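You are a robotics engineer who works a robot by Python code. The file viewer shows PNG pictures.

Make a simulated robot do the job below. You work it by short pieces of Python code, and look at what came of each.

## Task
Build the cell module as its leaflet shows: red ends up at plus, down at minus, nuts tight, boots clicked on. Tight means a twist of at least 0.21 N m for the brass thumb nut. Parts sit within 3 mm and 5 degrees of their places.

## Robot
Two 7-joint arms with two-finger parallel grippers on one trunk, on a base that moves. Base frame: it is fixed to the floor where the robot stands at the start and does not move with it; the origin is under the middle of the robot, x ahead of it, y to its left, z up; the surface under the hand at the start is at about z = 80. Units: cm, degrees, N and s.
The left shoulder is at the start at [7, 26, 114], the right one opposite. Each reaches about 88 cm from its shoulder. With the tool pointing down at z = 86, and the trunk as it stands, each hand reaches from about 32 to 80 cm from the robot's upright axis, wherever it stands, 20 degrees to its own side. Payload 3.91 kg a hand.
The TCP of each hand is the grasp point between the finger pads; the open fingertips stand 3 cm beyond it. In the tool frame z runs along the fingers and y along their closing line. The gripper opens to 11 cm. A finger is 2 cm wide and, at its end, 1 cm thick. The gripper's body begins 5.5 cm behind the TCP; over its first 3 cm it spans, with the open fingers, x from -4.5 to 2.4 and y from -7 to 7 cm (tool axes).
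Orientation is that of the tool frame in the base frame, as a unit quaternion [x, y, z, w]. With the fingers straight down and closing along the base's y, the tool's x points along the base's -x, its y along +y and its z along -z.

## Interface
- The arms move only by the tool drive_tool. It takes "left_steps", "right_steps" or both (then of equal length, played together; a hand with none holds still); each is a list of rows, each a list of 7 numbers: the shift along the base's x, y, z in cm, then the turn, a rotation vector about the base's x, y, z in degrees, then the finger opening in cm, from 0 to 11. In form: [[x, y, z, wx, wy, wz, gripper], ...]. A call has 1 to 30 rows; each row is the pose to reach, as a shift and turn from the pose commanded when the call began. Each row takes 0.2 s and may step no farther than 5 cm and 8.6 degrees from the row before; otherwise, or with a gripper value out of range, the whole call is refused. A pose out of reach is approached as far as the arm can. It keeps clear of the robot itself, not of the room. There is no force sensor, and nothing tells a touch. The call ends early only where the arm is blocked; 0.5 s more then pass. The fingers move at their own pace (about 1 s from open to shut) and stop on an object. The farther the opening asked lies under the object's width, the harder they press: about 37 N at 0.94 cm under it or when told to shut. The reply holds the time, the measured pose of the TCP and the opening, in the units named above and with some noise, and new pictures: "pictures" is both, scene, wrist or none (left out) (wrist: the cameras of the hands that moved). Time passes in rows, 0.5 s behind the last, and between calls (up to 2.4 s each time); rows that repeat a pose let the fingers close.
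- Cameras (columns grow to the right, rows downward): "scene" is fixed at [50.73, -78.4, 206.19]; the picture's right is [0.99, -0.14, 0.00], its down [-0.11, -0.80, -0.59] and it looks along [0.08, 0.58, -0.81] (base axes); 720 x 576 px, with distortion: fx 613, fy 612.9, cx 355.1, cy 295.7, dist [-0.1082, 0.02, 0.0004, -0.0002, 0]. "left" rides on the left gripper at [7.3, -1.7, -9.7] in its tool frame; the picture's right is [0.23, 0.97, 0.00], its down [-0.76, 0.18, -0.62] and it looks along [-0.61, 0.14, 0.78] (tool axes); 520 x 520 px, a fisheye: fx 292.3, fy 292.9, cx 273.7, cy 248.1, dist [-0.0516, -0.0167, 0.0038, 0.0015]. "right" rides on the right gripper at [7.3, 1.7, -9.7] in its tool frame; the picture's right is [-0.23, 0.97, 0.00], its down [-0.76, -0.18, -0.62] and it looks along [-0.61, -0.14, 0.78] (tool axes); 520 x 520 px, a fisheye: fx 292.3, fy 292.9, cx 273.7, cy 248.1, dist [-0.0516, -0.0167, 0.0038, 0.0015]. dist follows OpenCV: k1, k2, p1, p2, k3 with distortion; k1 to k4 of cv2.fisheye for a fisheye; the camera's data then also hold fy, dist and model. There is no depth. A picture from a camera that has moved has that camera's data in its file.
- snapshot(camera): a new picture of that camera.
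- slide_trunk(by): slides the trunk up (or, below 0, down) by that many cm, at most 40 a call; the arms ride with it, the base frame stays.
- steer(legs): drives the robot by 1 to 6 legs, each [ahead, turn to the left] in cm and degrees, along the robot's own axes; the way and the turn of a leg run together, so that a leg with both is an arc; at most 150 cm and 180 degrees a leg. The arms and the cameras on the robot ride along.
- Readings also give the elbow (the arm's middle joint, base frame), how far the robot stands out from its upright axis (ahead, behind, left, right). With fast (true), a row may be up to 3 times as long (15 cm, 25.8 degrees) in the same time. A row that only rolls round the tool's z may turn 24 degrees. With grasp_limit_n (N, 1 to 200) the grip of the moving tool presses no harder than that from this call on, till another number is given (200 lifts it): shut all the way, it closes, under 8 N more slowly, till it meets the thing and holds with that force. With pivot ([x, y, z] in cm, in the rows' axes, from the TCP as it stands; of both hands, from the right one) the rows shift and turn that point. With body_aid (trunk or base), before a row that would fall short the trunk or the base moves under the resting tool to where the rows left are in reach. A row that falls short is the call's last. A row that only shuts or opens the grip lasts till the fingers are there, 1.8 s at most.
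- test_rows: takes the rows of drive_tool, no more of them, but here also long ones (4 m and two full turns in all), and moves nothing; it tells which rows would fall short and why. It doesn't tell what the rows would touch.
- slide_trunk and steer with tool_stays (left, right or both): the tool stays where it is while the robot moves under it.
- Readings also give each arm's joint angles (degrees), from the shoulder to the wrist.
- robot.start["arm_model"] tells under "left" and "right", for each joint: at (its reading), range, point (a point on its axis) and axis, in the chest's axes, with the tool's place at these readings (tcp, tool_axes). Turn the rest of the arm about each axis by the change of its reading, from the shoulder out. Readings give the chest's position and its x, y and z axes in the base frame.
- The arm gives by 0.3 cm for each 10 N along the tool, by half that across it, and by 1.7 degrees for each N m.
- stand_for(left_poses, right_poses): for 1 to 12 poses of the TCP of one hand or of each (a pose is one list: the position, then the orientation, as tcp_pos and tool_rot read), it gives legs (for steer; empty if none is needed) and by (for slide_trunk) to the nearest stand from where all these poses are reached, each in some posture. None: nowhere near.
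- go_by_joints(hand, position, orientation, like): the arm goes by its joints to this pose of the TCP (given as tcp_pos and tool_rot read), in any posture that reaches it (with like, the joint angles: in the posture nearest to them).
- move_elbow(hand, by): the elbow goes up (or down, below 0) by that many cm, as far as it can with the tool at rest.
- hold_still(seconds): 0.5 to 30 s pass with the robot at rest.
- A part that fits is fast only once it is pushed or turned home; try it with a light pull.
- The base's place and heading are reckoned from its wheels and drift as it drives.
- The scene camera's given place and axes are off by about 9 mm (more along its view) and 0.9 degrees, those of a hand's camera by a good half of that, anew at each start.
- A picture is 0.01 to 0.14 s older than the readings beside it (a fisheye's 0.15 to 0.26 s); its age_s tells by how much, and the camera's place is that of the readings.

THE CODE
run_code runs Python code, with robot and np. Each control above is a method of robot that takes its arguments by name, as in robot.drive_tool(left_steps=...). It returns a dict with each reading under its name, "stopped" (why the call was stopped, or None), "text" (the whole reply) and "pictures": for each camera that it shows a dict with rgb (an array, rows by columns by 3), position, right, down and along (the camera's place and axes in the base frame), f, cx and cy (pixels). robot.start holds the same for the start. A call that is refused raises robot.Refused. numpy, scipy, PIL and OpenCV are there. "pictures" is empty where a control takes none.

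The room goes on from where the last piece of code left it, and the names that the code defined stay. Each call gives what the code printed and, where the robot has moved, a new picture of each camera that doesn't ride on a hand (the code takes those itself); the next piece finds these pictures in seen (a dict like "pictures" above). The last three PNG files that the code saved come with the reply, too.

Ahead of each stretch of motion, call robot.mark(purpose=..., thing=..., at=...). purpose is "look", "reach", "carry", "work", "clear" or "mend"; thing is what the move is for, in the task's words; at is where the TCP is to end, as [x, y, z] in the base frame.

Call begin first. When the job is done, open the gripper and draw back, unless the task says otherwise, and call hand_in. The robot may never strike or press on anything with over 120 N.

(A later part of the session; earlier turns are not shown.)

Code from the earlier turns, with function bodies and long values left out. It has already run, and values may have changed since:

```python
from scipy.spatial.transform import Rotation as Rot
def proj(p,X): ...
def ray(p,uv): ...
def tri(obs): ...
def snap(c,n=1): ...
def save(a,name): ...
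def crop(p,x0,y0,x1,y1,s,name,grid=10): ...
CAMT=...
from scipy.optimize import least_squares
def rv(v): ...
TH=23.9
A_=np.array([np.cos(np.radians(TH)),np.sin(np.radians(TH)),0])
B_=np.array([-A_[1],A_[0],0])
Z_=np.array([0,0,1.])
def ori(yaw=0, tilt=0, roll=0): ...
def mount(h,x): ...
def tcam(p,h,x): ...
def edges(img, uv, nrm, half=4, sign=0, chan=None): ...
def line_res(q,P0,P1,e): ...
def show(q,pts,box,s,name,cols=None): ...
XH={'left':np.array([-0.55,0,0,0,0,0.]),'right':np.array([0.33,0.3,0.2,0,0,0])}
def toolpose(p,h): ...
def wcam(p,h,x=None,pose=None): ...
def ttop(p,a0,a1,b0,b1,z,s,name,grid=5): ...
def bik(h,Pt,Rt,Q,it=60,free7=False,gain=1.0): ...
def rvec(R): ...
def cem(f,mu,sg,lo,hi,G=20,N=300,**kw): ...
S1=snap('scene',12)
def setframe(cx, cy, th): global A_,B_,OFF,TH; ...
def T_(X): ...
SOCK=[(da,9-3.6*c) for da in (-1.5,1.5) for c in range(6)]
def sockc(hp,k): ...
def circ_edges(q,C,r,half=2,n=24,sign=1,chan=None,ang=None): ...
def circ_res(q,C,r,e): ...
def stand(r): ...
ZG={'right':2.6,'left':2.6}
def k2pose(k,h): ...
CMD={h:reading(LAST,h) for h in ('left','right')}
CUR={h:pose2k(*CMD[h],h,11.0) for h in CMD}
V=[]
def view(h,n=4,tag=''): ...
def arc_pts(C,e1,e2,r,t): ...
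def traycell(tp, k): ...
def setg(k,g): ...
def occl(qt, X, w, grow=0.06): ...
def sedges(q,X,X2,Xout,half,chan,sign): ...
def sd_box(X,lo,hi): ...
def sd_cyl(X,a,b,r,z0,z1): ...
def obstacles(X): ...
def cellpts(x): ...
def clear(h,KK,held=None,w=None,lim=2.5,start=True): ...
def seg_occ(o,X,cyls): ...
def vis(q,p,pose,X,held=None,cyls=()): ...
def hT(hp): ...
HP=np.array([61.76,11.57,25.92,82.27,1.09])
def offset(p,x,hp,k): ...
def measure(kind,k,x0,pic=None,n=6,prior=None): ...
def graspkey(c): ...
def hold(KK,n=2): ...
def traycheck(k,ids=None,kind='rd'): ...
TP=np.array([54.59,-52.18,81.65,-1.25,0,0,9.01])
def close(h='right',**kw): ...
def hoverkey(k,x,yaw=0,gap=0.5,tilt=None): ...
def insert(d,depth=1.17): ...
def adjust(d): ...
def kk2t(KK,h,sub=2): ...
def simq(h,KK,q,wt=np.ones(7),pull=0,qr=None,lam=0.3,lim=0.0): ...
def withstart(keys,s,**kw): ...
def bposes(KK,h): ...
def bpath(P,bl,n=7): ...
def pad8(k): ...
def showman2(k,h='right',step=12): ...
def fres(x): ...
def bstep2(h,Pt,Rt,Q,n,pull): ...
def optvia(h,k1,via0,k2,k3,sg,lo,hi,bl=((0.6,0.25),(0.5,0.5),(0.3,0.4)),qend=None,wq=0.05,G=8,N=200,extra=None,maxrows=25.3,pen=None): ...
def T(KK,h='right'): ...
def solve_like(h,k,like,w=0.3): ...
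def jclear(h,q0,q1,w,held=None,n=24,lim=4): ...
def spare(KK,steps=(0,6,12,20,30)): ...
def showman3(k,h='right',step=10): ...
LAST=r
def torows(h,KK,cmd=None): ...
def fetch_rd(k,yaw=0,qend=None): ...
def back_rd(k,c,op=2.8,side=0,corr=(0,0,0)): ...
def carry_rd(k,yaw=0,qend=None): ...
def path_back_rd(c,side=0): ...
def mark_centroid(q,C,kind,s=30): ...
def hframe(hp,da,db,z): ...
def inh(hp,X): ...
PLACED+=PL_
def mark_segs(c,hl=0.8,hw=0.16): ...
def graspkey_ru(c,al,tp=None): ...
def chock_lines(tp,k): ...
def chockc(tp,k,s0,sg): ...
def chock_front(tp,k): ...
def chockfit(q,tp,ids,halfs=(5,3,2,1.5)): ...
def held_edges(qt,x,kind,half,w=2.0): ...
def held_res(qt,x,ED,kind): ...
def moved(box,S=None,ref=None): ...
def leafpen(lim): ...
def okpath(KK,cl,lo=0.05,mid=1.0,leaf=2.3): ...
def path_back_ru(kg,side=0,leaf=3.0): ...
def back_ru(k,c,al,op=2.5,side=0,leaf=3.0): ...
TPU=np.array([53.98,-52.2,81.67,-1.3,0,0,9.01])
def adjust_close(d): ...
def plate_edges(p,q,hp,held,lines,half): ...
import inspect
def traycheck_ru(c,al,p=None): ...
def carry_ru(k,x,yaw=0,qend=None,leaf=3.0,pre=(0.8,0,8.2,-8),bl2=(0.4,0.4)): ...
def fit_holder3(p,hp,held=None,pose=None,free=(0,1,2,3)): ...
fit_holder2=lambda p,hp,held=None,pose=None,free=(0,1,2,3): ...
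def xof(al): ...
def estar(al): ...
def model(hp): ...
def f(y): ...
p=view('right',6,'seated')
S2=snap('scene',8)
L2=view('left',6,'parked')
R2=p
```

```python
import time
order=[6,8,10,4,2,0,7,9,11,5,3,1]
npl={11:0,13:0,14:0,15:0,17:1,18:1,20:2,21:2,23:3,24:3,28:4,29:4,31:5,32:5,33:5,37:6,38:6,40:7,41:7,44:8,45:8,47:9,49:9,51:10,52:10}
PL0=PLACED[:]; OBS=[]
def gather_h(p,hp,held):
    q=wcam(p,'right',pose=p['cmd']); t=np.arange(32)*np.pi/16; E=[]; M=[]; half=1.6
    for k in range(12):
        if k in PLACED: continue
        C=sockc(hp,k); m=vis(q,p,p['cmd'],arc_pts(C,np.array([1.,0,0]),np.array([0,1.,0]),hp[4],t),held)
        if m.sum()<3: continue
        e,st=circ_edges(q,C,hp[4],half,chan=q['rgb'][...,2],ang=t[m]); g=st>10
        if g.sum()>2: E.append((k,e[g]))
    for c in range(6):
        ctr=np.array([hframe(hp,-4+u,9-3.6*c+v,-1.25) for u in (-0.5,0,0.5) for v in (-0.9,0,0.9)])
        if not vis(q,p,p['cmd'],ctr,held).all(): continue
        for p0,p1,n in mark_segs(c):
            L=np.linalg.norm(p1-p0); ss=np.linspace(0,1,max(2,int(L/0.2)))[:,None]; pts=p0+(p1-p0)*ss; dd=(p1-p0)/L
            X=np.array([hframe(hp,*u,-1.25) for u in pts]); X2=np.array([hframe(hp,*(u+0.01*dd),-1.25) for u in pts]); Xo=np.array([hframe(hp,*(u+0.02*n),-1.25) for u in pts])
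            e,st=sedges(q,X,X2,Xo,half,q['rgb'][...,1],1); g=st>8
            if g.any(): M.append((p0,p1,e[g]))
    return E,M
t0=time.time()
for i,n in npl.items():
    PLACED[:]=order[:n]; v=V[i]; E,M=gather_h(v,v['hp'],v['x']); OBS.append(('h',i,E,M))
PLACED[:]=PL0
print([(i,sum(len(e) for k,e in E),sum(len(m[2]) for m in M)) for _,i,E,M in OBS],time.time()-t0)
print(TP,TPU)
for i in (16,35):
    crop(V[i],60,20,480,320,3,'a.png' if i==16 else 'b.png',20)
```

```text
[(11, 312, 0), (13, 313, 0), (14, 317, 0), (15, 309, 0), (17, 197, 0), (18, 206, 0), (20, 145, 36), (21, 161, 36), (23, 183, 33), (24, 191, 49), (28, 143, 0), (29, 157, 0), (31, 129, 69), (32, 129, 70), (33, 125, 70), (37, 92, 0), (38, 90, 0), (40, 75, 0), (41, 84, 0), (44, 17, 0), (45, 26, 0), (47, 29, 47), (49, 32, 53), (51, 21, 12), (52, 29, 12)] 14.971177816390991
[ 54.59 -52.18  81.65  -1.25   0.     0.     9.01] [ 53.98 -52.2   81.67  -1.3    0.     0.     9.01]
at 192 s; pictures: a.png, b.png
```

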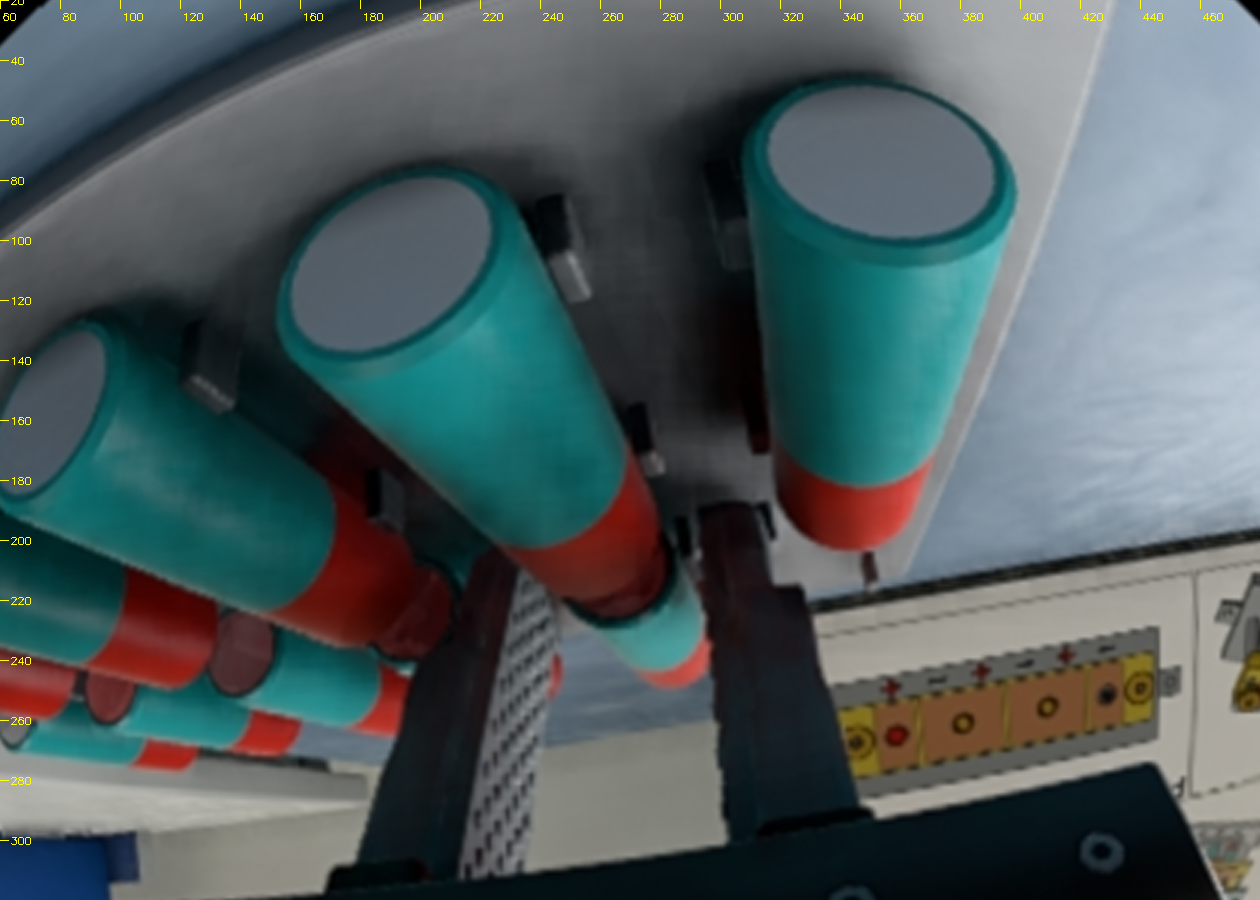

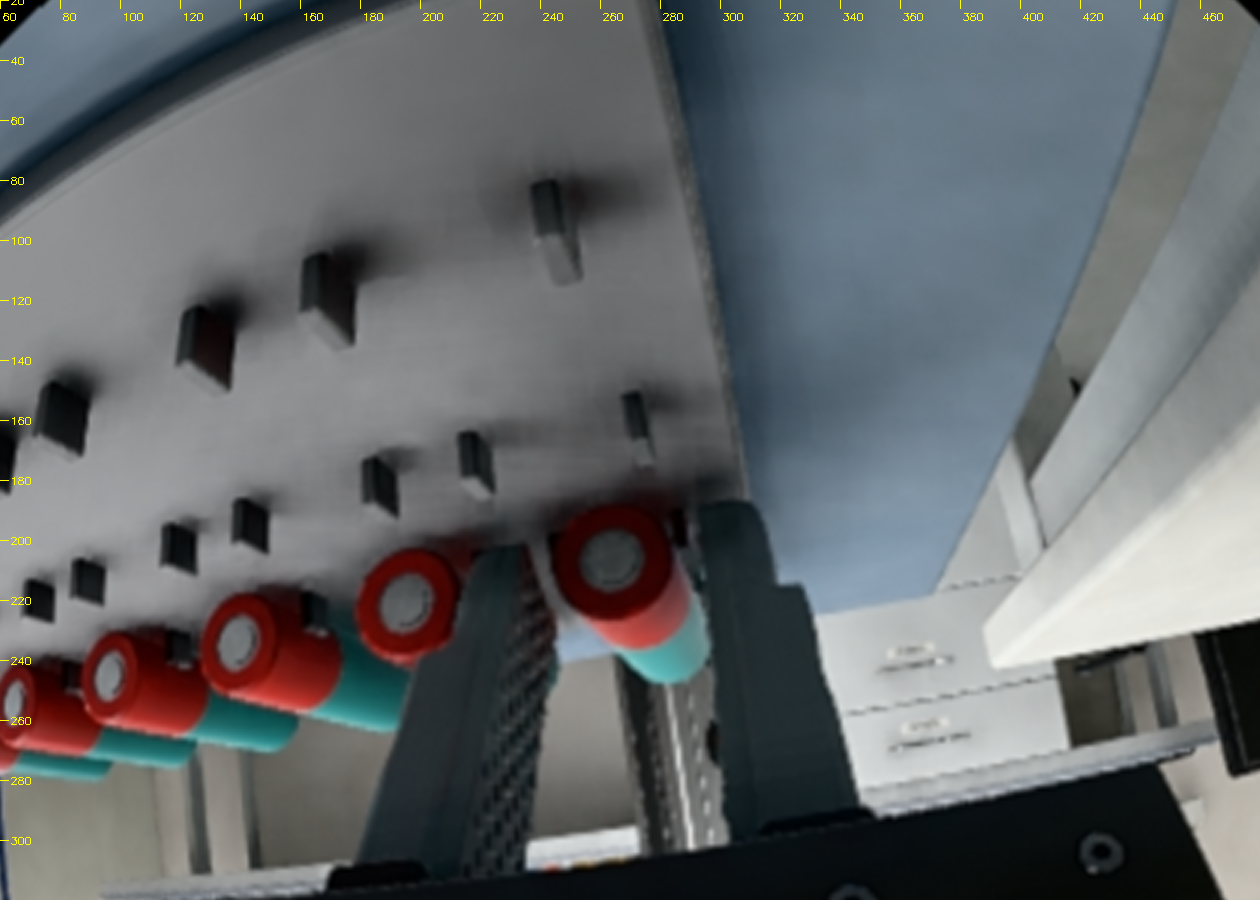

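```python
from scipy.sparse import lil_matrix
XH0={k:v.copy() for k,v in XH.items()}
FP=np.array([[1,1.0,3],[1,-1.0,3],[1,1.0,-4],[1,-1.0,-4.]])
uvF=proj(tcam(V[11],'right',XH0['right']),FP)
bias=A_*-0.06+B_*-0.12+Z_*0.11
def basepose(v):
    t,R=toolpose(v,'right'); tc,Rc=v['cmd']; return 0.5*(t+tc+bias), rv(0.5*rvec(R@Rc.T))@Rc
BP={i:basepose(V[i]) for _,i,_,_ in OBS}
xp=XH0['right']+np.array([0.13,0.04,-0.22,0,0,0])
def res_i(g,c,o):
    _,i,E,M=o; t,R=BP[i]; q=wcam(V[i],'right',x=g[:6],pose=(t+c[:3],rv(c[3:])@R)); h=np.r_[g[6:10],g[10]]
    def sc(k):
        return hframe(h,SOCK[k][0]*g[12],SOCK[k][1]*g[13],0)
    r=[circ_res(q,sc(k),h[4],e) for k,e in E]+[line_res(q,hframe(h,p0[0]+g[14],p0[1]*g[13],g[11]),hframe(h,p1[0]+g[14],p1[1]*g[13],g[11]),e) for p0,p1,e in M]
    r=np.concatenate(r); r=np.sign(r)*np.sqrt(np.log1p((r/0.5)**2))*0.5/0.3*0.5
    return np.r_[r,c[:3]/0.06,c[3:]/0.12]
def fall(y,pr=0.1,fw=1):
    g=y[:15]; r=[res_i(g,y[15+6*j:21+6*j],o) for j,o in enumerate(OBS)]
    r.append(np.r_[(g[:3]-xp[:3])/pr,g[3:6]/0.6,fw*(proj(tcam(V[11],'right',g[:6]),FP)-uvF).ravel()/np.array([1.5,2,1.5,2,4,4,4,4]),(g[12:14]-1)/0.02,g[14]/0.2])
    return r
y0=np.r_[xp,HP[:3],82.3,1.09,-1.25,1,1,0,np.zeros(6*len(OBS))]
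r0=fall(y0); n=[len(r) for r in r0]; S=lil_matrix((sum(n),len(y0))); o=0
for j,m in enumerate(n):
    S[o:o+m,:15]=1
    if j<len(OBS): S[o:o+m,15+6*j:21+6*j]=1
    o+=m
from scipy.optimize._numdiff import approx_derivative, group_columns
grp=group_columns(S)
def GN(fun,y,its=8):
    for it in range(its):
        r=fun(y); J=approx_derivative(fun,y,method='2-point',abs_step=1e-4,sparsity=(S,grp)).toarray(); H=J.T@J; y=y-np.linalg.solve(H,J.T@r)
    return y,np.sqrt(np.diag(np.linalg.inv(H))),(r**2).sum()
for pr,fw in ((0.1,1),(0.5,0)):
    y,sd,c=GN(lambda y:np.concatenate(fall(y,pr,fw)),y0,7); print(y[:15].round(3),'\n',sd[:15].round(3),c, hT(np.r_[y[6:11]]).round(2))
    if fw: yb=y.copy()
```

```text
[ 0.474  0.522 -0.604  0.505  0.172 -0.38  61.752 11.331 26.259 82.68   1.08  -1.285  0.991  0.991 -2.285] 
 [0.068 0.046 0.077 0.091 0.129 0.089 0.048 0.047 0.116 0.093 0.003 0.018 0.002 0.002 0.189] 4730.922373285662 [ 59.89 -16.61  82.68   0.34   1.08]
[ 0.43   0.728 -0.629  0.626  0.242 -0.472 61.832 11.157 26.408 82.679  1.079 -1.284  0.99   0.99  -2.286] 
 [0.204 0.118 0.188 0.11  0.138 0.102 0.102 0.106 0.139 0.252 0.003 0.018 0.003 0.002 0.189] 4726.0556520172795 [ 59.88 -16.8   82.68   0.49   1.08]
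at 192 s; pictures: none, as the robot has not moved
```

```python
WTS={}
def res_i(g,c,o,upd=False):
    _,i,E,M=o; t,R=BP[i]; q=wcam(V[i],'right',x=g[:6],pose=(t+c[:3],rv(c[3:])@R)); h=np.r_[g[6:10],g[10]]
    r=[circ_res(q,hframe(h,SOCK[k][0]*g[12],SOCK[k][1]*g[13],0),h[4],e) for k,e in E]+[line_res(q,hframe(h,p0[0]+g[14],p0[1]*g[13],g[11]),hframe(h,p1[0]+g[14],p1[1]*g[13],g[11]),e) for p0,p1,e in M]
    r=np.concatenate(r)
    if upd: WTS[i]=1/np.sqrt(1+(r/upd)**2); WTS[-i]=np.median(np.abs(r))
    return np.r_[r*WTS[i]/0.5,c[:3]/0.06,c[3:]/0.12]
def GN(fun,y,sched=(10,3,1,0.5,0.5,0.5)):
    for sc in sched:
        for j,o in enumerate(OBS): res_i(y[:15],y[15+6*j:21+6*j],o,sc)
        r=fun(y); J=approx_derivative(fun,y,method='2-point',abs_step=1e-4,sparsity=(S,grp)).toarray(); H=J.T@J; y=y-np.linalg.solve(H,J.T@r)
    return y,np.sqrt(np.diag(np.linalg.inv(H))),(r**2).sum()
for pr,fw in ((0.1,1),(0.5,0)):
    y,sd,c=GN(lambda y:np.concatenate(fall(y,pr,fw)),y0); print(y[:15].round(3),'\n',sd[:15].round(3),c, hT(np.r_[y[6:11]]).round(2),np.round([WTS[-o[1]] for o in OBS],2))
    if fw: yb=y.copy()
print(yb[15:].reshape(-1,6).std(0).round(3), (proj(tcam(V[11],'right',yb[:6]),FP)-uvF).round(1).tolist())
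```

```text
[ 0.482  0.479 -0.59   0.298  0.024 -0.244 61.744 11.416 25.974 82.483  1.092 -1.286  0.999  1.    -0.016] 
 [0.066 0.045 0.076 0.086 0.098 0.083 0.046 0.046 0.11  0.091 0.002 0.011 0.002 0.002 0.009] 1055.0759277174798 [ 59.92 -16.53  82.48   0.05   1.09] [0.19 0.22 0.23 0.23 0.21 0.19 0.21 0.24 0.25 0.21 0.26 0.27 0.19 0.2  0.24 0.21 0.3  0.27 0.34 0.21 0.24 0.22 0.19 0.3  0.37]
[ 0.363  0.537 -0.553  0.343  0.065 -0.283 61.743 11.352 26.03  82.369  1.092 -1.287  0.999  1.    -0.016] 
 [0.199 0.115 0.184 0.104 0.102 0.095 0.1   0.103 0.133 0.248 0.003 0.012 0.002 0.002 0.01 ] 1052.234505048499 [ 59.89 -16.59  82.37   0.11   1.09] [0.19 0.22 0.22 0.23 0.21 0.19 0.21 0.24 0.25 0.21 0.26 0.27 0.19 0.2  0.24 0.21 0.3  0.27 0.34 0.23 0.23 0.22 0.19 0.29 0.37]
[0.044 0.056 0.044 0.056 0.054 0.084] [[-0.4, 1.1], [0.2, 1.0], [-1.2, -1.8], [0.1, -1.9]]
at 192 s; pictures: none, as the robot has not moved
```

```python
XH['right']=yb[:6].copy(); HPB=yb[6:11].copy()
CQ={}
for j,o in enumerate(OBS):
    i=o[1]; c=yb[15+6*j:21+6*j]; t,R=BP[i]; CQ[i]=wcam(V[i],'right',pose=(t+c[:3],rv(c[3:])@R))
for i in (1,54,55,10): CQ[i]=wcam(V[i],'right',pose=basepose(V[i]))
b=np.concatenate([np.concatenate([crop(CQ[i],0,0,520,380,1.4,None,0) for i in row],1) for row in ((1,10),(31,51))]); save(b,'a.png')
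crop(CQ[55],0,40,230,360,4.5,'b.png',20); crop(CQ[31],0,0,260,380,3.6,'c.png',20)
```

```text
at 192 s; pictures: a.png, b.png, c.png
```

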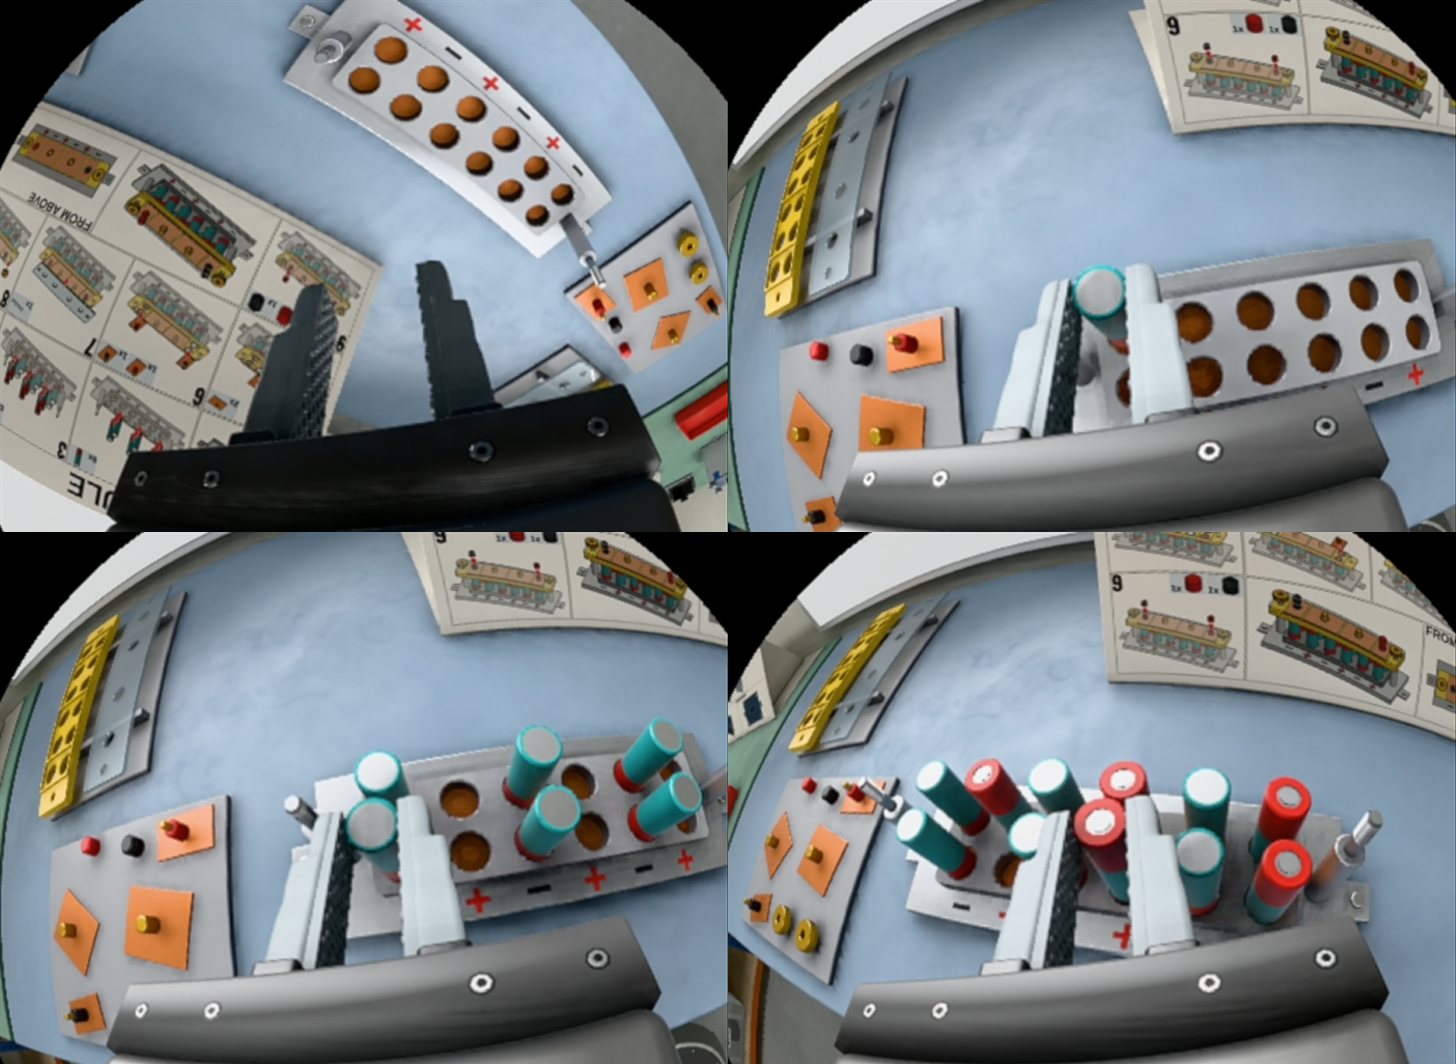

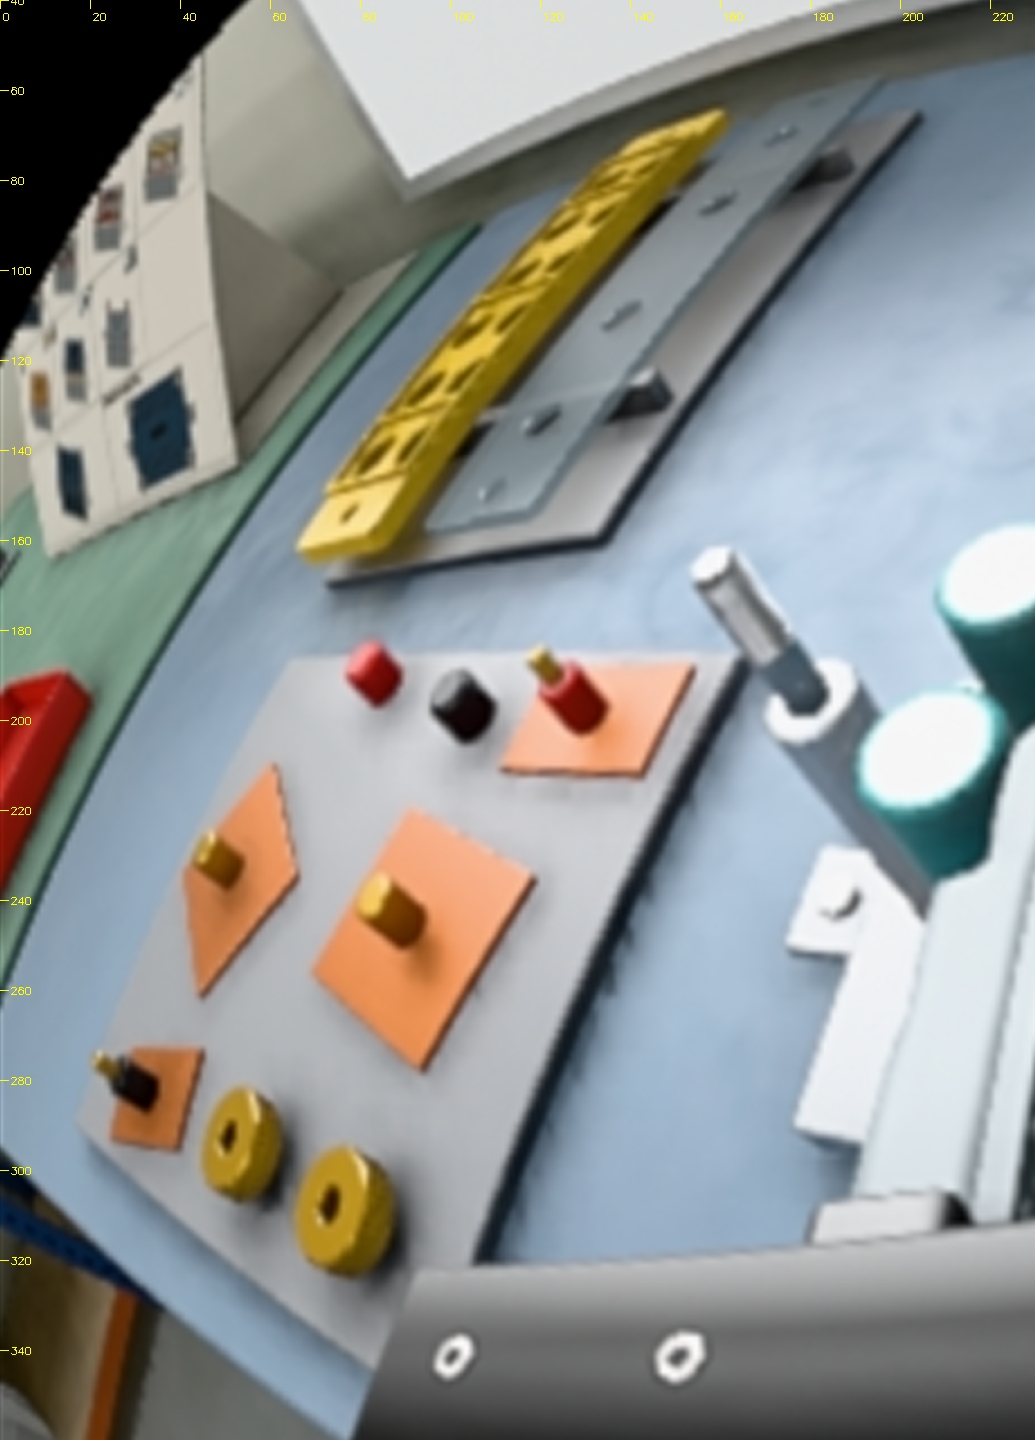

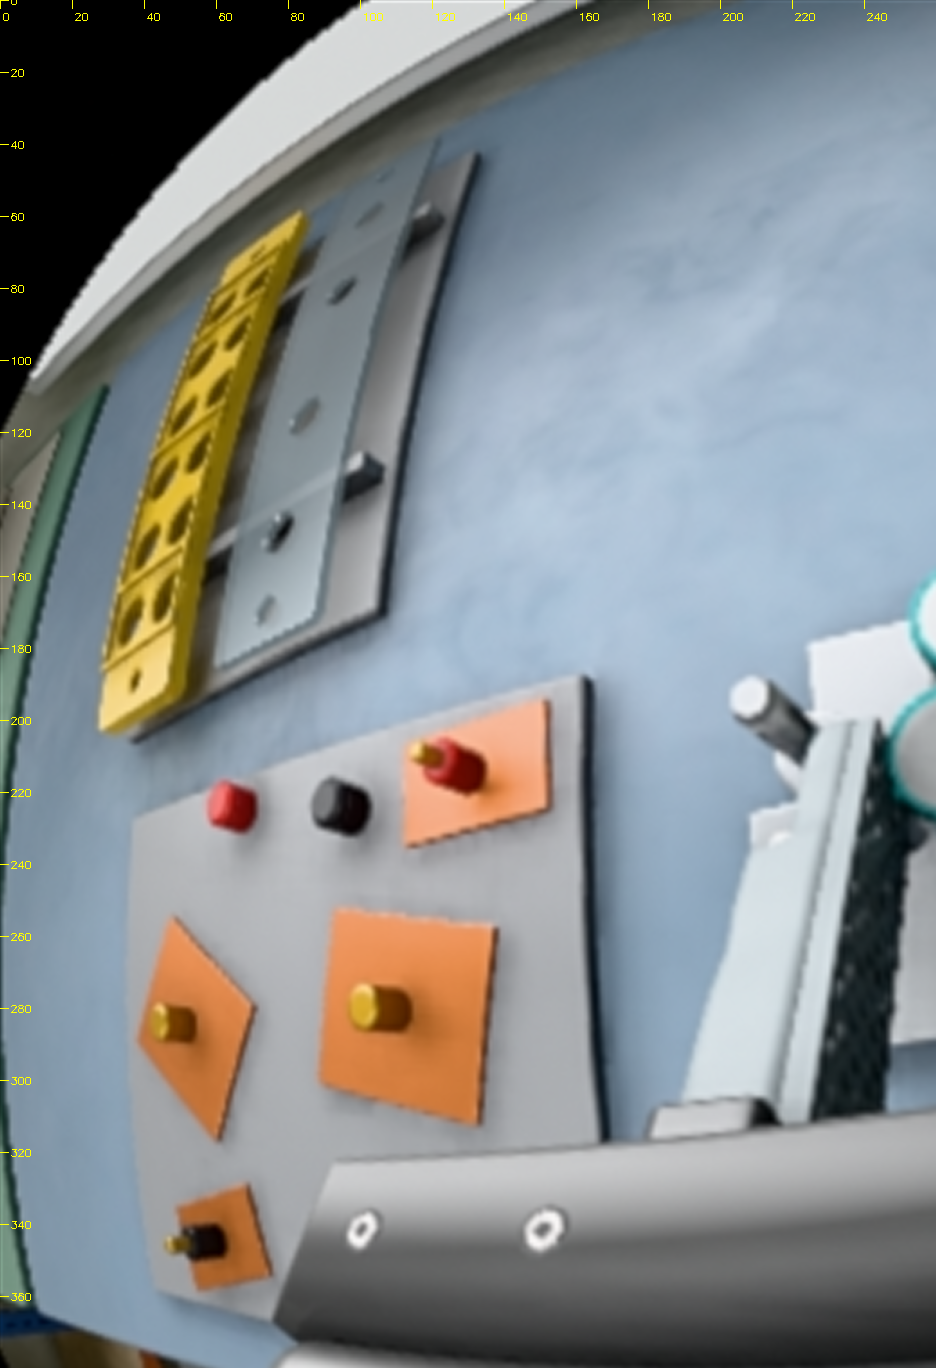

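```python
crop(S1,225,180,395,370,7,'a.png',10); crop(S1,290,140,420,230,10,'b.png',10); crop(CQ[1],340,120,520,300,6.5,'c.png',10)
```

```text
at 192 s; pictures: a.png, b.png, c.png
```

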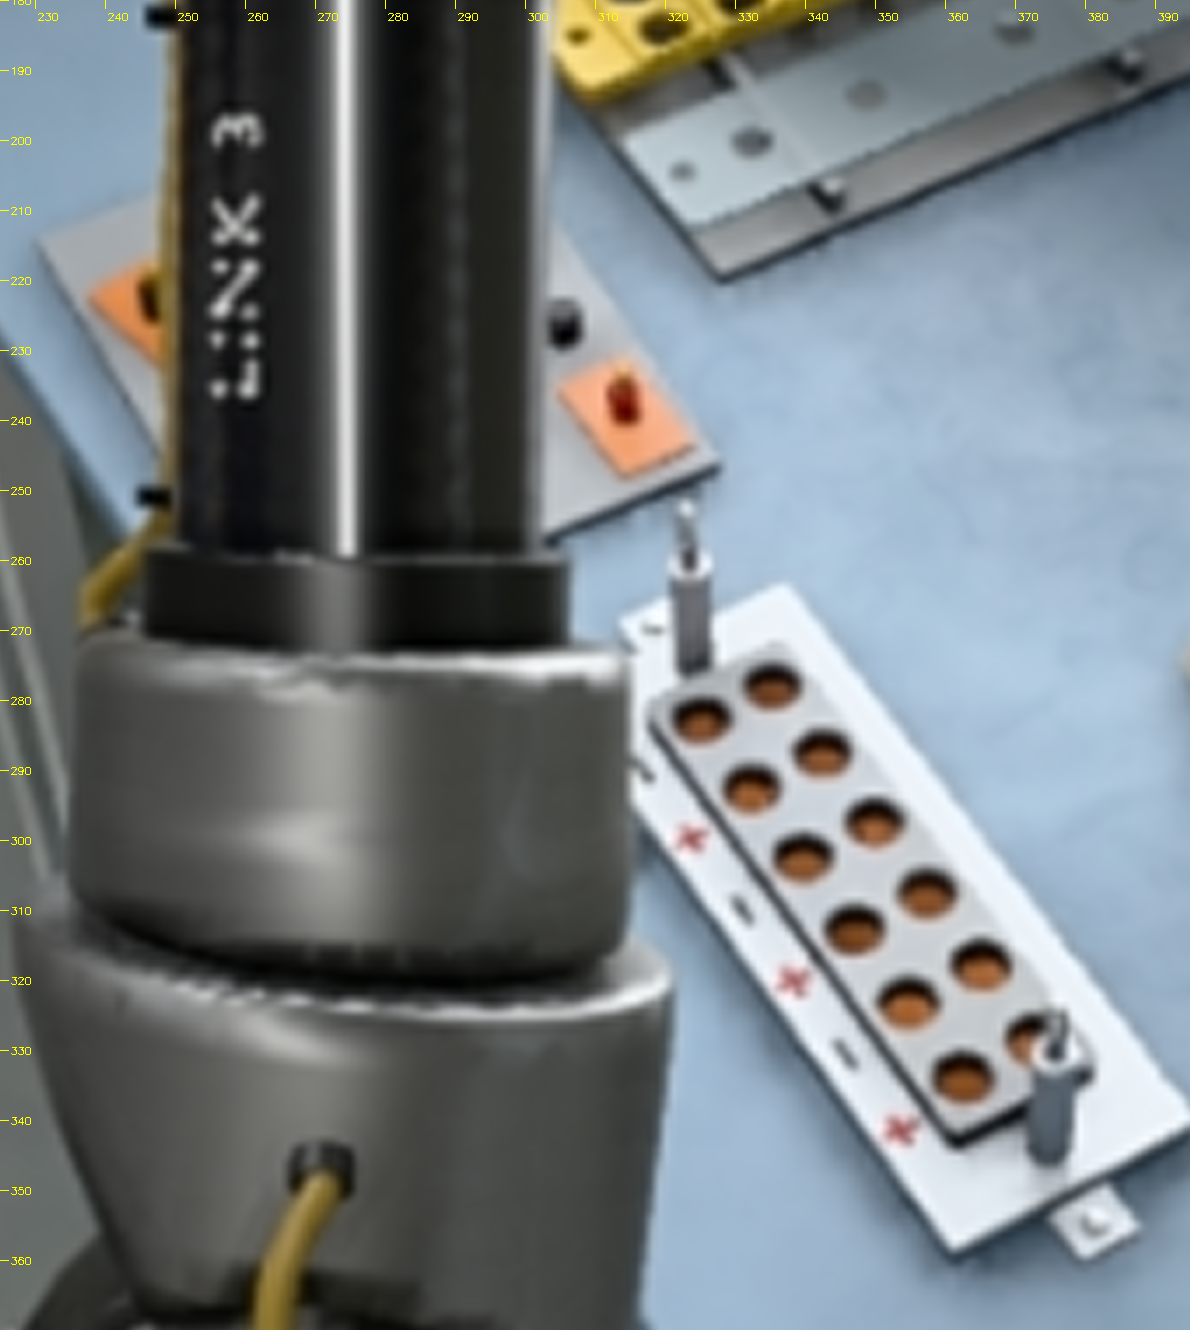

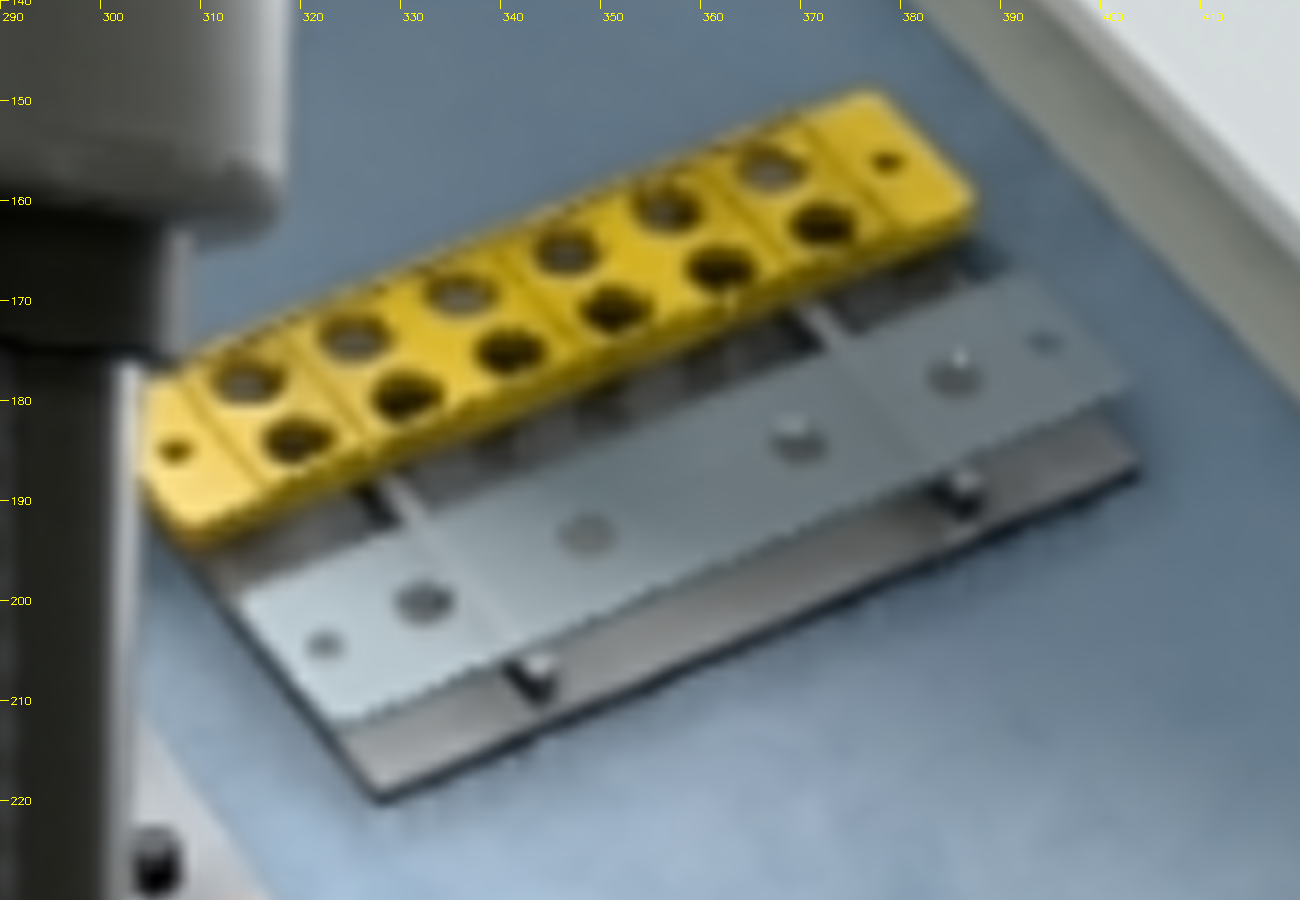

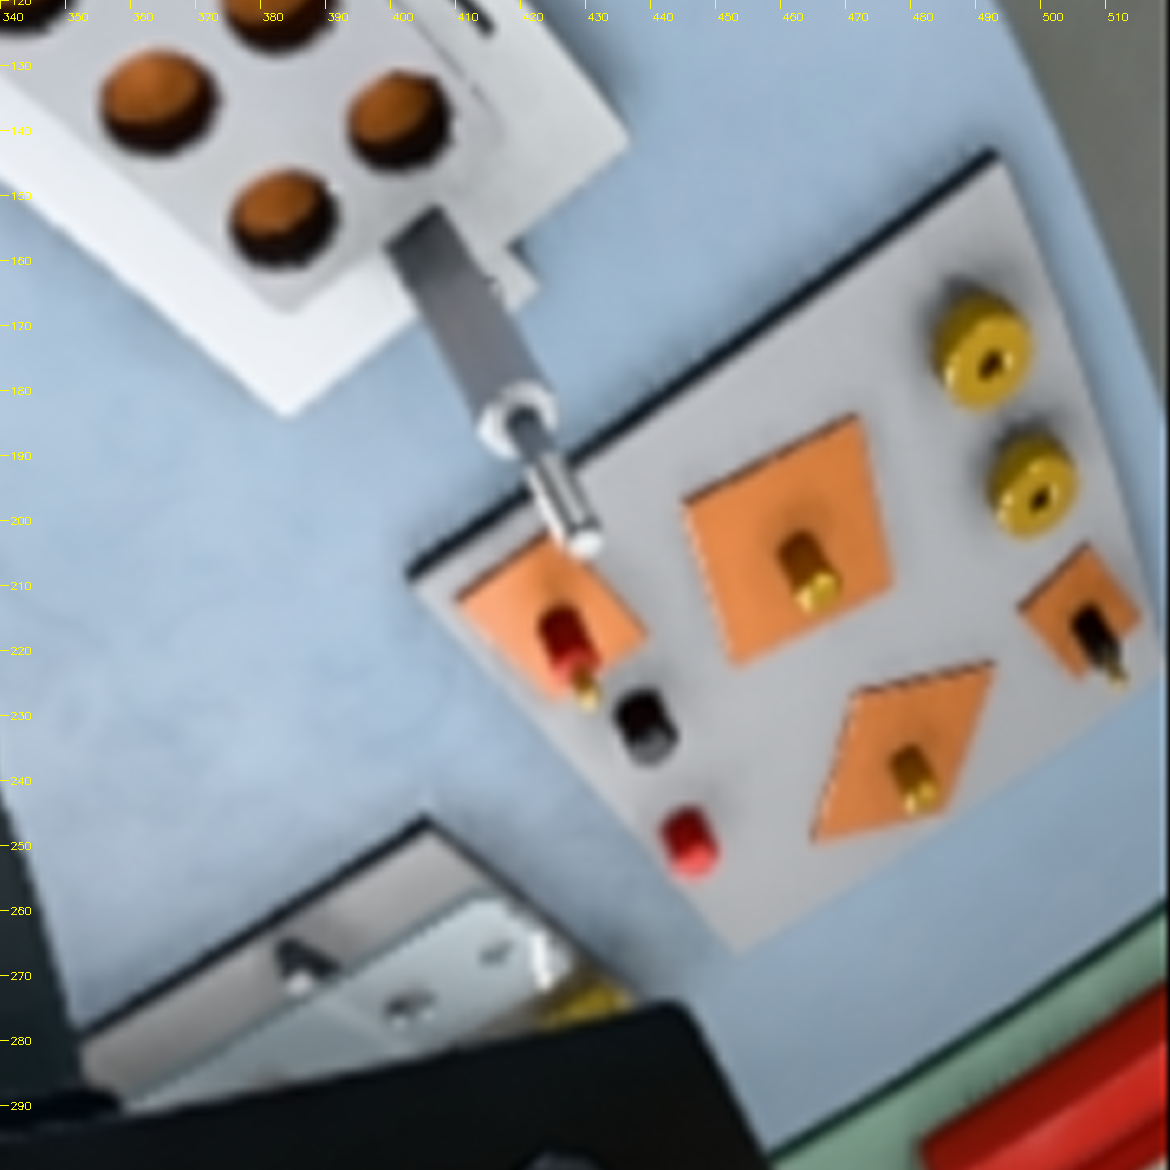

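```python
setframe(*HPB[:3]); HP=HPB.copy()
for h in CUR:
    pass
def px(o,s): return lambda u,v:(o[0]+u/s,o[1]+v/s)
a55=px((0,40),4.5); a31=px((0,0),3.6); a1=px((340,120),6.5); sa=px((225,180),7); sb=px((290,140),10); s2=px((215,135),6)
O_={}
def ob(n,**kw):
    O_[n]={('S' if k[0]=='s' else int(k[1:])):dict(v55=a55,v31=a31,v1=a1,sa=sa,sb=sb,s2=s2)[k](*v) for k,v in kw.items()}
ob('A_fl',v31=(336,908),v55=(410,808),v1=(735,667),s2=(478,567)); ob('A_fr',v31=(497,927),v55=(537,878),v1=(683,503)); ob('A_nr',v31=(478,1124),v55=(422,1070),v1=(858,413)); ob('A_nl',v31=(319,1081),v55=(313,970),v1=(893,583),s2=(364,593)); ob('A_knob',v31=(365,1007),v55=(375,897),v1=(817,592),s2=(438,611))
ob('B_f',v31=(175,916),v55=(274,764),v1=(812,843),s2=(405,418)); ob('B_r',v31=(256,1005),v55=(299,876),v1=(856,690),s2=(385,526)); ob('B_n',v31=(219,1139),v55=(202,997),v1=(995,661),s2=(269,521)); ob('B_l',v31=(137,1041),v55=(182,876),v1=(945,812),s2=(291,411)); ob('B_knob',v31=(158,1022),v55=(206,850),v1=(921,795),s2=(337,447))
ob('R_nl',v31=(405,847),v55=(500,770),v1=(648,632),sa=(558,392)); ob('R_nr',v31=(549,808),v55=(642,774),sa=(625,476)); ob('R_fr',v31=(546,698),v55=(696,666),v1=(456,600),sa=(696,443)); ob('R_fl',v31=(404,742),v1=(555,703)); ob('R_tip',v31=(418,752),v55=(538,657),v1=(589,697),s2=(593,585))
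ob('K_fr',v31=(248,1184),v55=(204,1049),v1=(1018,607),s2=(256,555)); ob('K_nr',v31=(271,1274),v55=(179,1149),v1=(1086,543),s2=(205,588)); ob('K_nl',v31=(198,1290),v55=(111,1139),v1=(1140,615),s2=(136,523)); ob('K_fl',v31=(176,1206),v55=(135,1047),v1=(1078,678)); ob('K_tip',v31=(171,1244),v55=(99,1060),v1=(1118,678),s2=(189,500))
ob('nut1',v55=(227,1138),v1=(1039,497),s2=(269,632)); ob('nut2',v55=(330,1205),v1=(991,364),s2=(320,718))
ob('bootR',v31=(220,803),v55=(365,663),v1=(693,860),s2=(505,445)); ob('bootK',v31=(326,802),v55=(452,693),v1=(650,747),s2=(541,537))
ob('mat_fl',v31=(133,820),v55=(290,658),v1=(738,955),s2=(451,338)); ob('mat_fr',v31=(584,675),v55=(738,657),v1=(410,583),sa=(720,464)); ob('mat_nl',v31=(157,1290),v55=(76,1128),sa=(38,240))
ob('postL',v31=(750,697),v55=(714,566),v1=(584,541),sa=(686,508))
ob('rack_nr',v31=(380,608),v55=(603,535),v1=(427,830),sb=(380,793)); ob('rack_fr',v31=(476,151),v55=(917,110),sb=(1140,468))
ob('Y_n',v31=(136,682),v55=(350,515),sb=(175,451)); ob('Y_f',v31=(262,252),sb=(887,161))
ob('C0',v31=(266,609),v55=(490,491),v1=(496,952),sb=(324,644)); ob('C1',v31=(276,531),v55=(541,421),v1=(408,1007),sb=(424,602)); ob('C2',v31=(304,415),v55=(621,316),sb=(586,535)); ob('C3',v31=(341,291),v55=(715,203),sb=(799,443)); ob('C4',v31=(369,214),v55=(781,135),sb=(954,378)); ob('C5',v31=(387,176),v55=(817,102),sb=(1044,342))
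ob('C_nl',v31=(214,669),v55=(424,533),sb=(232,597)); ob('C_nr',v31=(314,622),v55=(538,515),v1=(490,888),sb=(340,724)); ob('C_fr',v31=(439,139),v55=(883,78),sb=(1132,381))
KN=[(sockc(HP,k),sa(*u)) for k,u in enumerate([(701,719),(751,787),(803,857),(855,928),(908,1002),(963,1077),(772,684),(822,751),(874,820),(927,892),(981,964)])]+[(hframe(HP,-4.016,9-3.6*c,-1.286),sa(*u)) for c,u in ((1,(690,837)),(3,(793,981)),(5,(900,1131)),(2,(742,909)),(4,(845,1054)))]
def mv(q,c,ctr=None):
    q=dict(q); Rr=rv(c[3:]); pos=np.asarray(q['position'],float); q['position']=pos+c[:3]
    for k in ('right','down','along'): q[k]=Rr@np.asarray(q[k])
    return q
names=list(O_)
def cams(y): return {'S':mv(S2,y[:6]),1:mv(CQ[1],y[6:12]),55:mv(CQ[55],y[12:18]),31:mv(CQ[31],y[18:24])}
def f(y):
    C=cams(y); r=[(proj(C['S'],np.array([k[0] for k in KN]))-np.array([k[1] for k in KN])).ravel()/0.2,y[:6]/8,y[6:9]/0.1,y[9:12]/0.2,y[12:15]/0.1,y[15:18]/0.2,y[18:21]/0.04,y[21:24]/0.1]
    for j,n in enumerate(names):
        for c,uv in O_[n].items(): r.append((proj(C[c],y[24+3*j:27+3*j])-uv)/0.4)
    return np.concatenate(r)
s=least_squares(lambda c:np.r_[(proj(mv(S2,c),np.array([k[0] for k in KN]))-np.array([k[1] for k in KN])).ravel(),c/5],np.zeros(6)); y=np.r_[s.x,np.zeros(18)]; C=cams(y)
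y=np.r_[y,np.concatenate([tri([(C[c],uv) for c,uv in O_[n].items()])[0] for n in names])]
s=least_squares(f,y,loss='soft_l1',f_scale=1.5); y=s.x; C=cams(y); print(y[:24].reshape(4,6).round(2),np.median(np.abs(s.fun)))
PT={}
for j,n in enumerate(names):
    X=y[24+3*j:27+3*j]; PT[n]=T_(X); print(n,T_(X).round(2),[round(float(np.linalg.norm(proj(C[c],X)-uv)),1) for c,uv in O_[n].items()])
CB=C
```

```text
[[ 3.    2.87  0.14 -0.06 -0.59  2.42]
 [ 0.02  0.07 -0.    0.27 -0.04 -0.07]
 [-0.01 -0.02  0.05 -0.1   0.17 -0.09]
 [ 0.01 -0.   -0.01 -0.01 -0.03 -0.01]] 0.30706945626533866
A_fl [60.94 13.72 81.08] [0.3, 0.3, 0.1, 0.1]
A_fr [59.39  7.22 80.95] [0.2, 0.2, 0.3]
A_nr [54.22  8.51 80.94] [0.1, 0.1, 0.3]
A_nl [55.83 15.03 81.02] [0.0, 0.4, 0.5, 0.4]
A_knob [57.6  11.1  82.56] [0.2, 0.1, 0.4, 0.0]
B_f [62.39 24.07 80.84] [0.8, 0.2, 0.4, 0.5]
B_r [58.49 18.24 80.99] [0.1, 0.2, 0.4, 0.2]
B_n [54.16 21.52 80.84] [0.3, 0.1, 0.4, 0.3]
B_l [58.01 27.48 80.76] [0.3, 0.6, 0.3, 0.4]
B_knob [58.26 22.74 82.48] [0.6, 0.2, 0.2, 0.4]
R_nl [62.26 10.59 80.96] [0.3, 0.2, 0.4, 0.7]
R_nr [62.32  5.28 80.93] [0.1, 0.1, 0.2]
R_fr [65.47  5.3  80.93] [0.2, 0.2, 0.4, 0.2]
R_fl [65.52 10.71 80.98] [0.1, 0.2]
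R_tip [63.89  8.02 83.46] [0.3, 0.1, 0.1, 0.4]
K_fr [52.65 19.8  80.95] [0.1, 0.3, 0.3, 0.3]
K_nr [49.64 19.18 80.99] [0.1, 0.2, 0.1, 0.2]
K_nl [48.65 24.5  80.97] [0.2, 0.1, 0.2, 0.1]
K_fl [51.74 25.12 80.98] [0.1, 0.2, 0.4]
K_tip [50.68 22.23 83.45] [0.1, 0.1, 0.0, 0.1]
nut1 [50.65 14.19 82.24] [0.3, 0.4, 0.0]
nut2 [50.36  8.55 82.22] [0.1, 0.1, 0.1]
bootR [65.37 19.26 81.98] [0.2, 0.1, 0.3, 0.4]
bootK [64.03 13.26 81.97] [0.3, 0.2, 0.3, 0.4]
mat_fl [66.93 27.87 80.81] [0.3, 0.2, 0.1, 0.0]
mat_fr [65.95  4.23 80.65] [0.2, 0.8, 0.3, 0.3]
mat_nl [48.21 28.53 80.72] [0.2, 0.3, 0.2]
postL [59.95 -4.26 90.13] [0.1, 0.1, 0.2, 0.2]
rack_nr [71.02 12.79 80.45] [0.1, 0.3, 0.3, 0.3]
rack_fr [96.46 12.7  80.7 ] [0.2, 0.3, 0.5]
Y_n [71.49 25.38 83.05] [0.1, 0.2, 0.2]
Y_f [95.85 25.27 83.04] [0.3, 0.4]
C0 [71.58 16.87 82.6 ] [0.3, 0.6, 0.3, 0.2]
C1 [74.93 17.13 82.48] [0.4, 0.3, 0.3, 0.5]
C2 [80.   16.72 82.76] [0.3, 0.2, 0.2]
C3 [87.17 16.81 82.74] [0.1, 0.2, 0.2]
C4 [92.57 16.78 82.73] [0.1, 0.1, 0.1]
C5 [95.76 16.75 82.61] [0.1, 0.0, 0.1]
C_nl [70.42 20.02 82.38] [0.2, 0.2, 0.4]
C_nr [70.37 14.26 82.26] [0.6, 1.8, 0.5, 0.5]
C_fr [97.17 14.17 82.38] [0.4, 0.2, 0.3]
at 192 s; pictures: none, as the robot has not moved
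```

```python
pc,Rc=CMD['right']; CUR['right'][:3]=T_(pc+ZG['right']*Rc[:,2]); CUR['right'][3]+=25.92-TH
print(np.abs(k2pose(CUR['right'],'right')[0]-pc).max(),rvec(k2pose(CUR['right'],'right')[1]@Rc.T)); ST=stand(LAST); print(np.round(ST,1))
KP=np.array([[83.7,25.3,85],[83.7,25.3,92],[60,-16.4,90],[60,-16.4,99],[60,-4.2,91],[60,-4.2,98],[60,-28.6,91],[60,-28.6,98],[50.4,8.5,84],[50.4,8.5,97],[50.7,22.2,84],[50.7,22.2,96],[65,19,84]])
def evalstand(S,h='right',q0=(70,30,-110,80,-60,-40,0),ret=False):
    n=len(S); m=len(KP); Rb=Rot.from_rotvec(np.radians(S[:,2:3])*Z_).as_matrix()
    Pp=np.einsum('nji,nmj->nmi',Rb,KP[None]-np.c_[S[:,:2],S[:,3]][:,None]); R0_=rv([0,0,-TH])@ori(0,0,0)
    RR=np.repeat((Rb.transpose(0,2,1)@R0_)[:,None],m,1)
    Q,mm=bik(h,Pp.reshape(-1,3),RR.reshape(-1,3,3),np.tile(np.array(q0,float),(n*m,1)),45,True)
    mm=mm.reshape(n,m)
    if ret: return Q.reshape(n,m,7),mm
    return -4*np.log(np.exp(-np.clip(mm,-100,40)/4).sum(1))
for hd in (0,20,35,50,67):
    b=cem(lambda X:evalstand(np.c_[X[:,:2],np.full(len(X),hd),X[:,2]]),[5,0,128],[6,15,8],np.array([-15,-50,105]),np.array([12,45,142]),G=5,N=100)
    S_=np.r_[b[1][:2],hd,b[1][2]]; Q,mm=evalstand(S_[None],ret=True); print(hd,S_.round(1),round(b[0],1),mm[0].round(0))
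    print('   ',Q[0][[0,2,6,8,10]].round(0).astype(int).tolist())
```

```text
1.7763568394002505e-15 [0. 0. 0.]
[ -3.4 -54.1  67.3 139.9]
0 [ 12.   45.    0.  124.2] -8.9 [21. -9. 14.  9. 15. 13. 14.  9. 19. 12. 21. 10. 19.]
    [[63, -2, -3, 23, -24, -85, 28], [93, 65, -114, 71, -70, 8, 97], [89, 52, -133, 26, -66, 39, 72], [84, 56, -115, 120, -65, -17, 151], [87, 32, -121, 123, -63, -18, 177]]
20 [ 12.   42.3  20.  142. ] 10.6 [20. 15. 48. 35. 40. 31. 30. 40. 39. 17. 30. 15. 25.]
    [[45, 15, 1, 22, -25, -66, 32], [37, 81, -92, 70, -36, 9, 104], [35, 72, -100, 32, -33, 37, 92], [29, 68, -88, 105, -37, -31, 130], [38, 51, -91, 106, -54, -41, 152]]
35 [  6.1  35.8  35.  142. ] 11.7 [16. 23. 42. 38. 51. 41. 32. 23. 39. 17. 35. 17. 29.]
    [[44, 22, 16, 18, -9, -66, 16], [30, 88, -105, 75, -15, 13, 122], [15, 80, -115, 44, 12, 36, 136], [25, 73, -91, 105, -28, -29, 140], [35, 57, -88, 106, -49, -37, 159]]
50 [  4.6  25.   50.  142. ] 7.6 [16. 24. 24. 24. 25. 26. 25. 13. 27. 12. 26. 15. 26.]
    [[60, 36, -131, 21, -35, 36, -205], [27, 91, -123, 87, 6, 4, -220], [-3, 83, -122, 61, 36, 16, -204], [41, 71, -120, 110, -15, -34, -202], [55, 54, -121, 108, -34, -35, -179]]
67 [  5.3   6.9  67.  142. ] 6.3 [16. 24. 25. 16. 25. 20. 26. 21. 27.  8. 26. 20. 27.]
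    [[57, 40, -131, 20, -31, 39, -190], [16, 90, -122, 104, 16, -13, -207], [-10, 83, -121, 88, 42, -5, -203], [45, 65, -120, 113, -21, -39, -176], [59, 50, -121, 103, -38, -30, -159]]
at 192 s; pictures: none, as the robot has not moved
```

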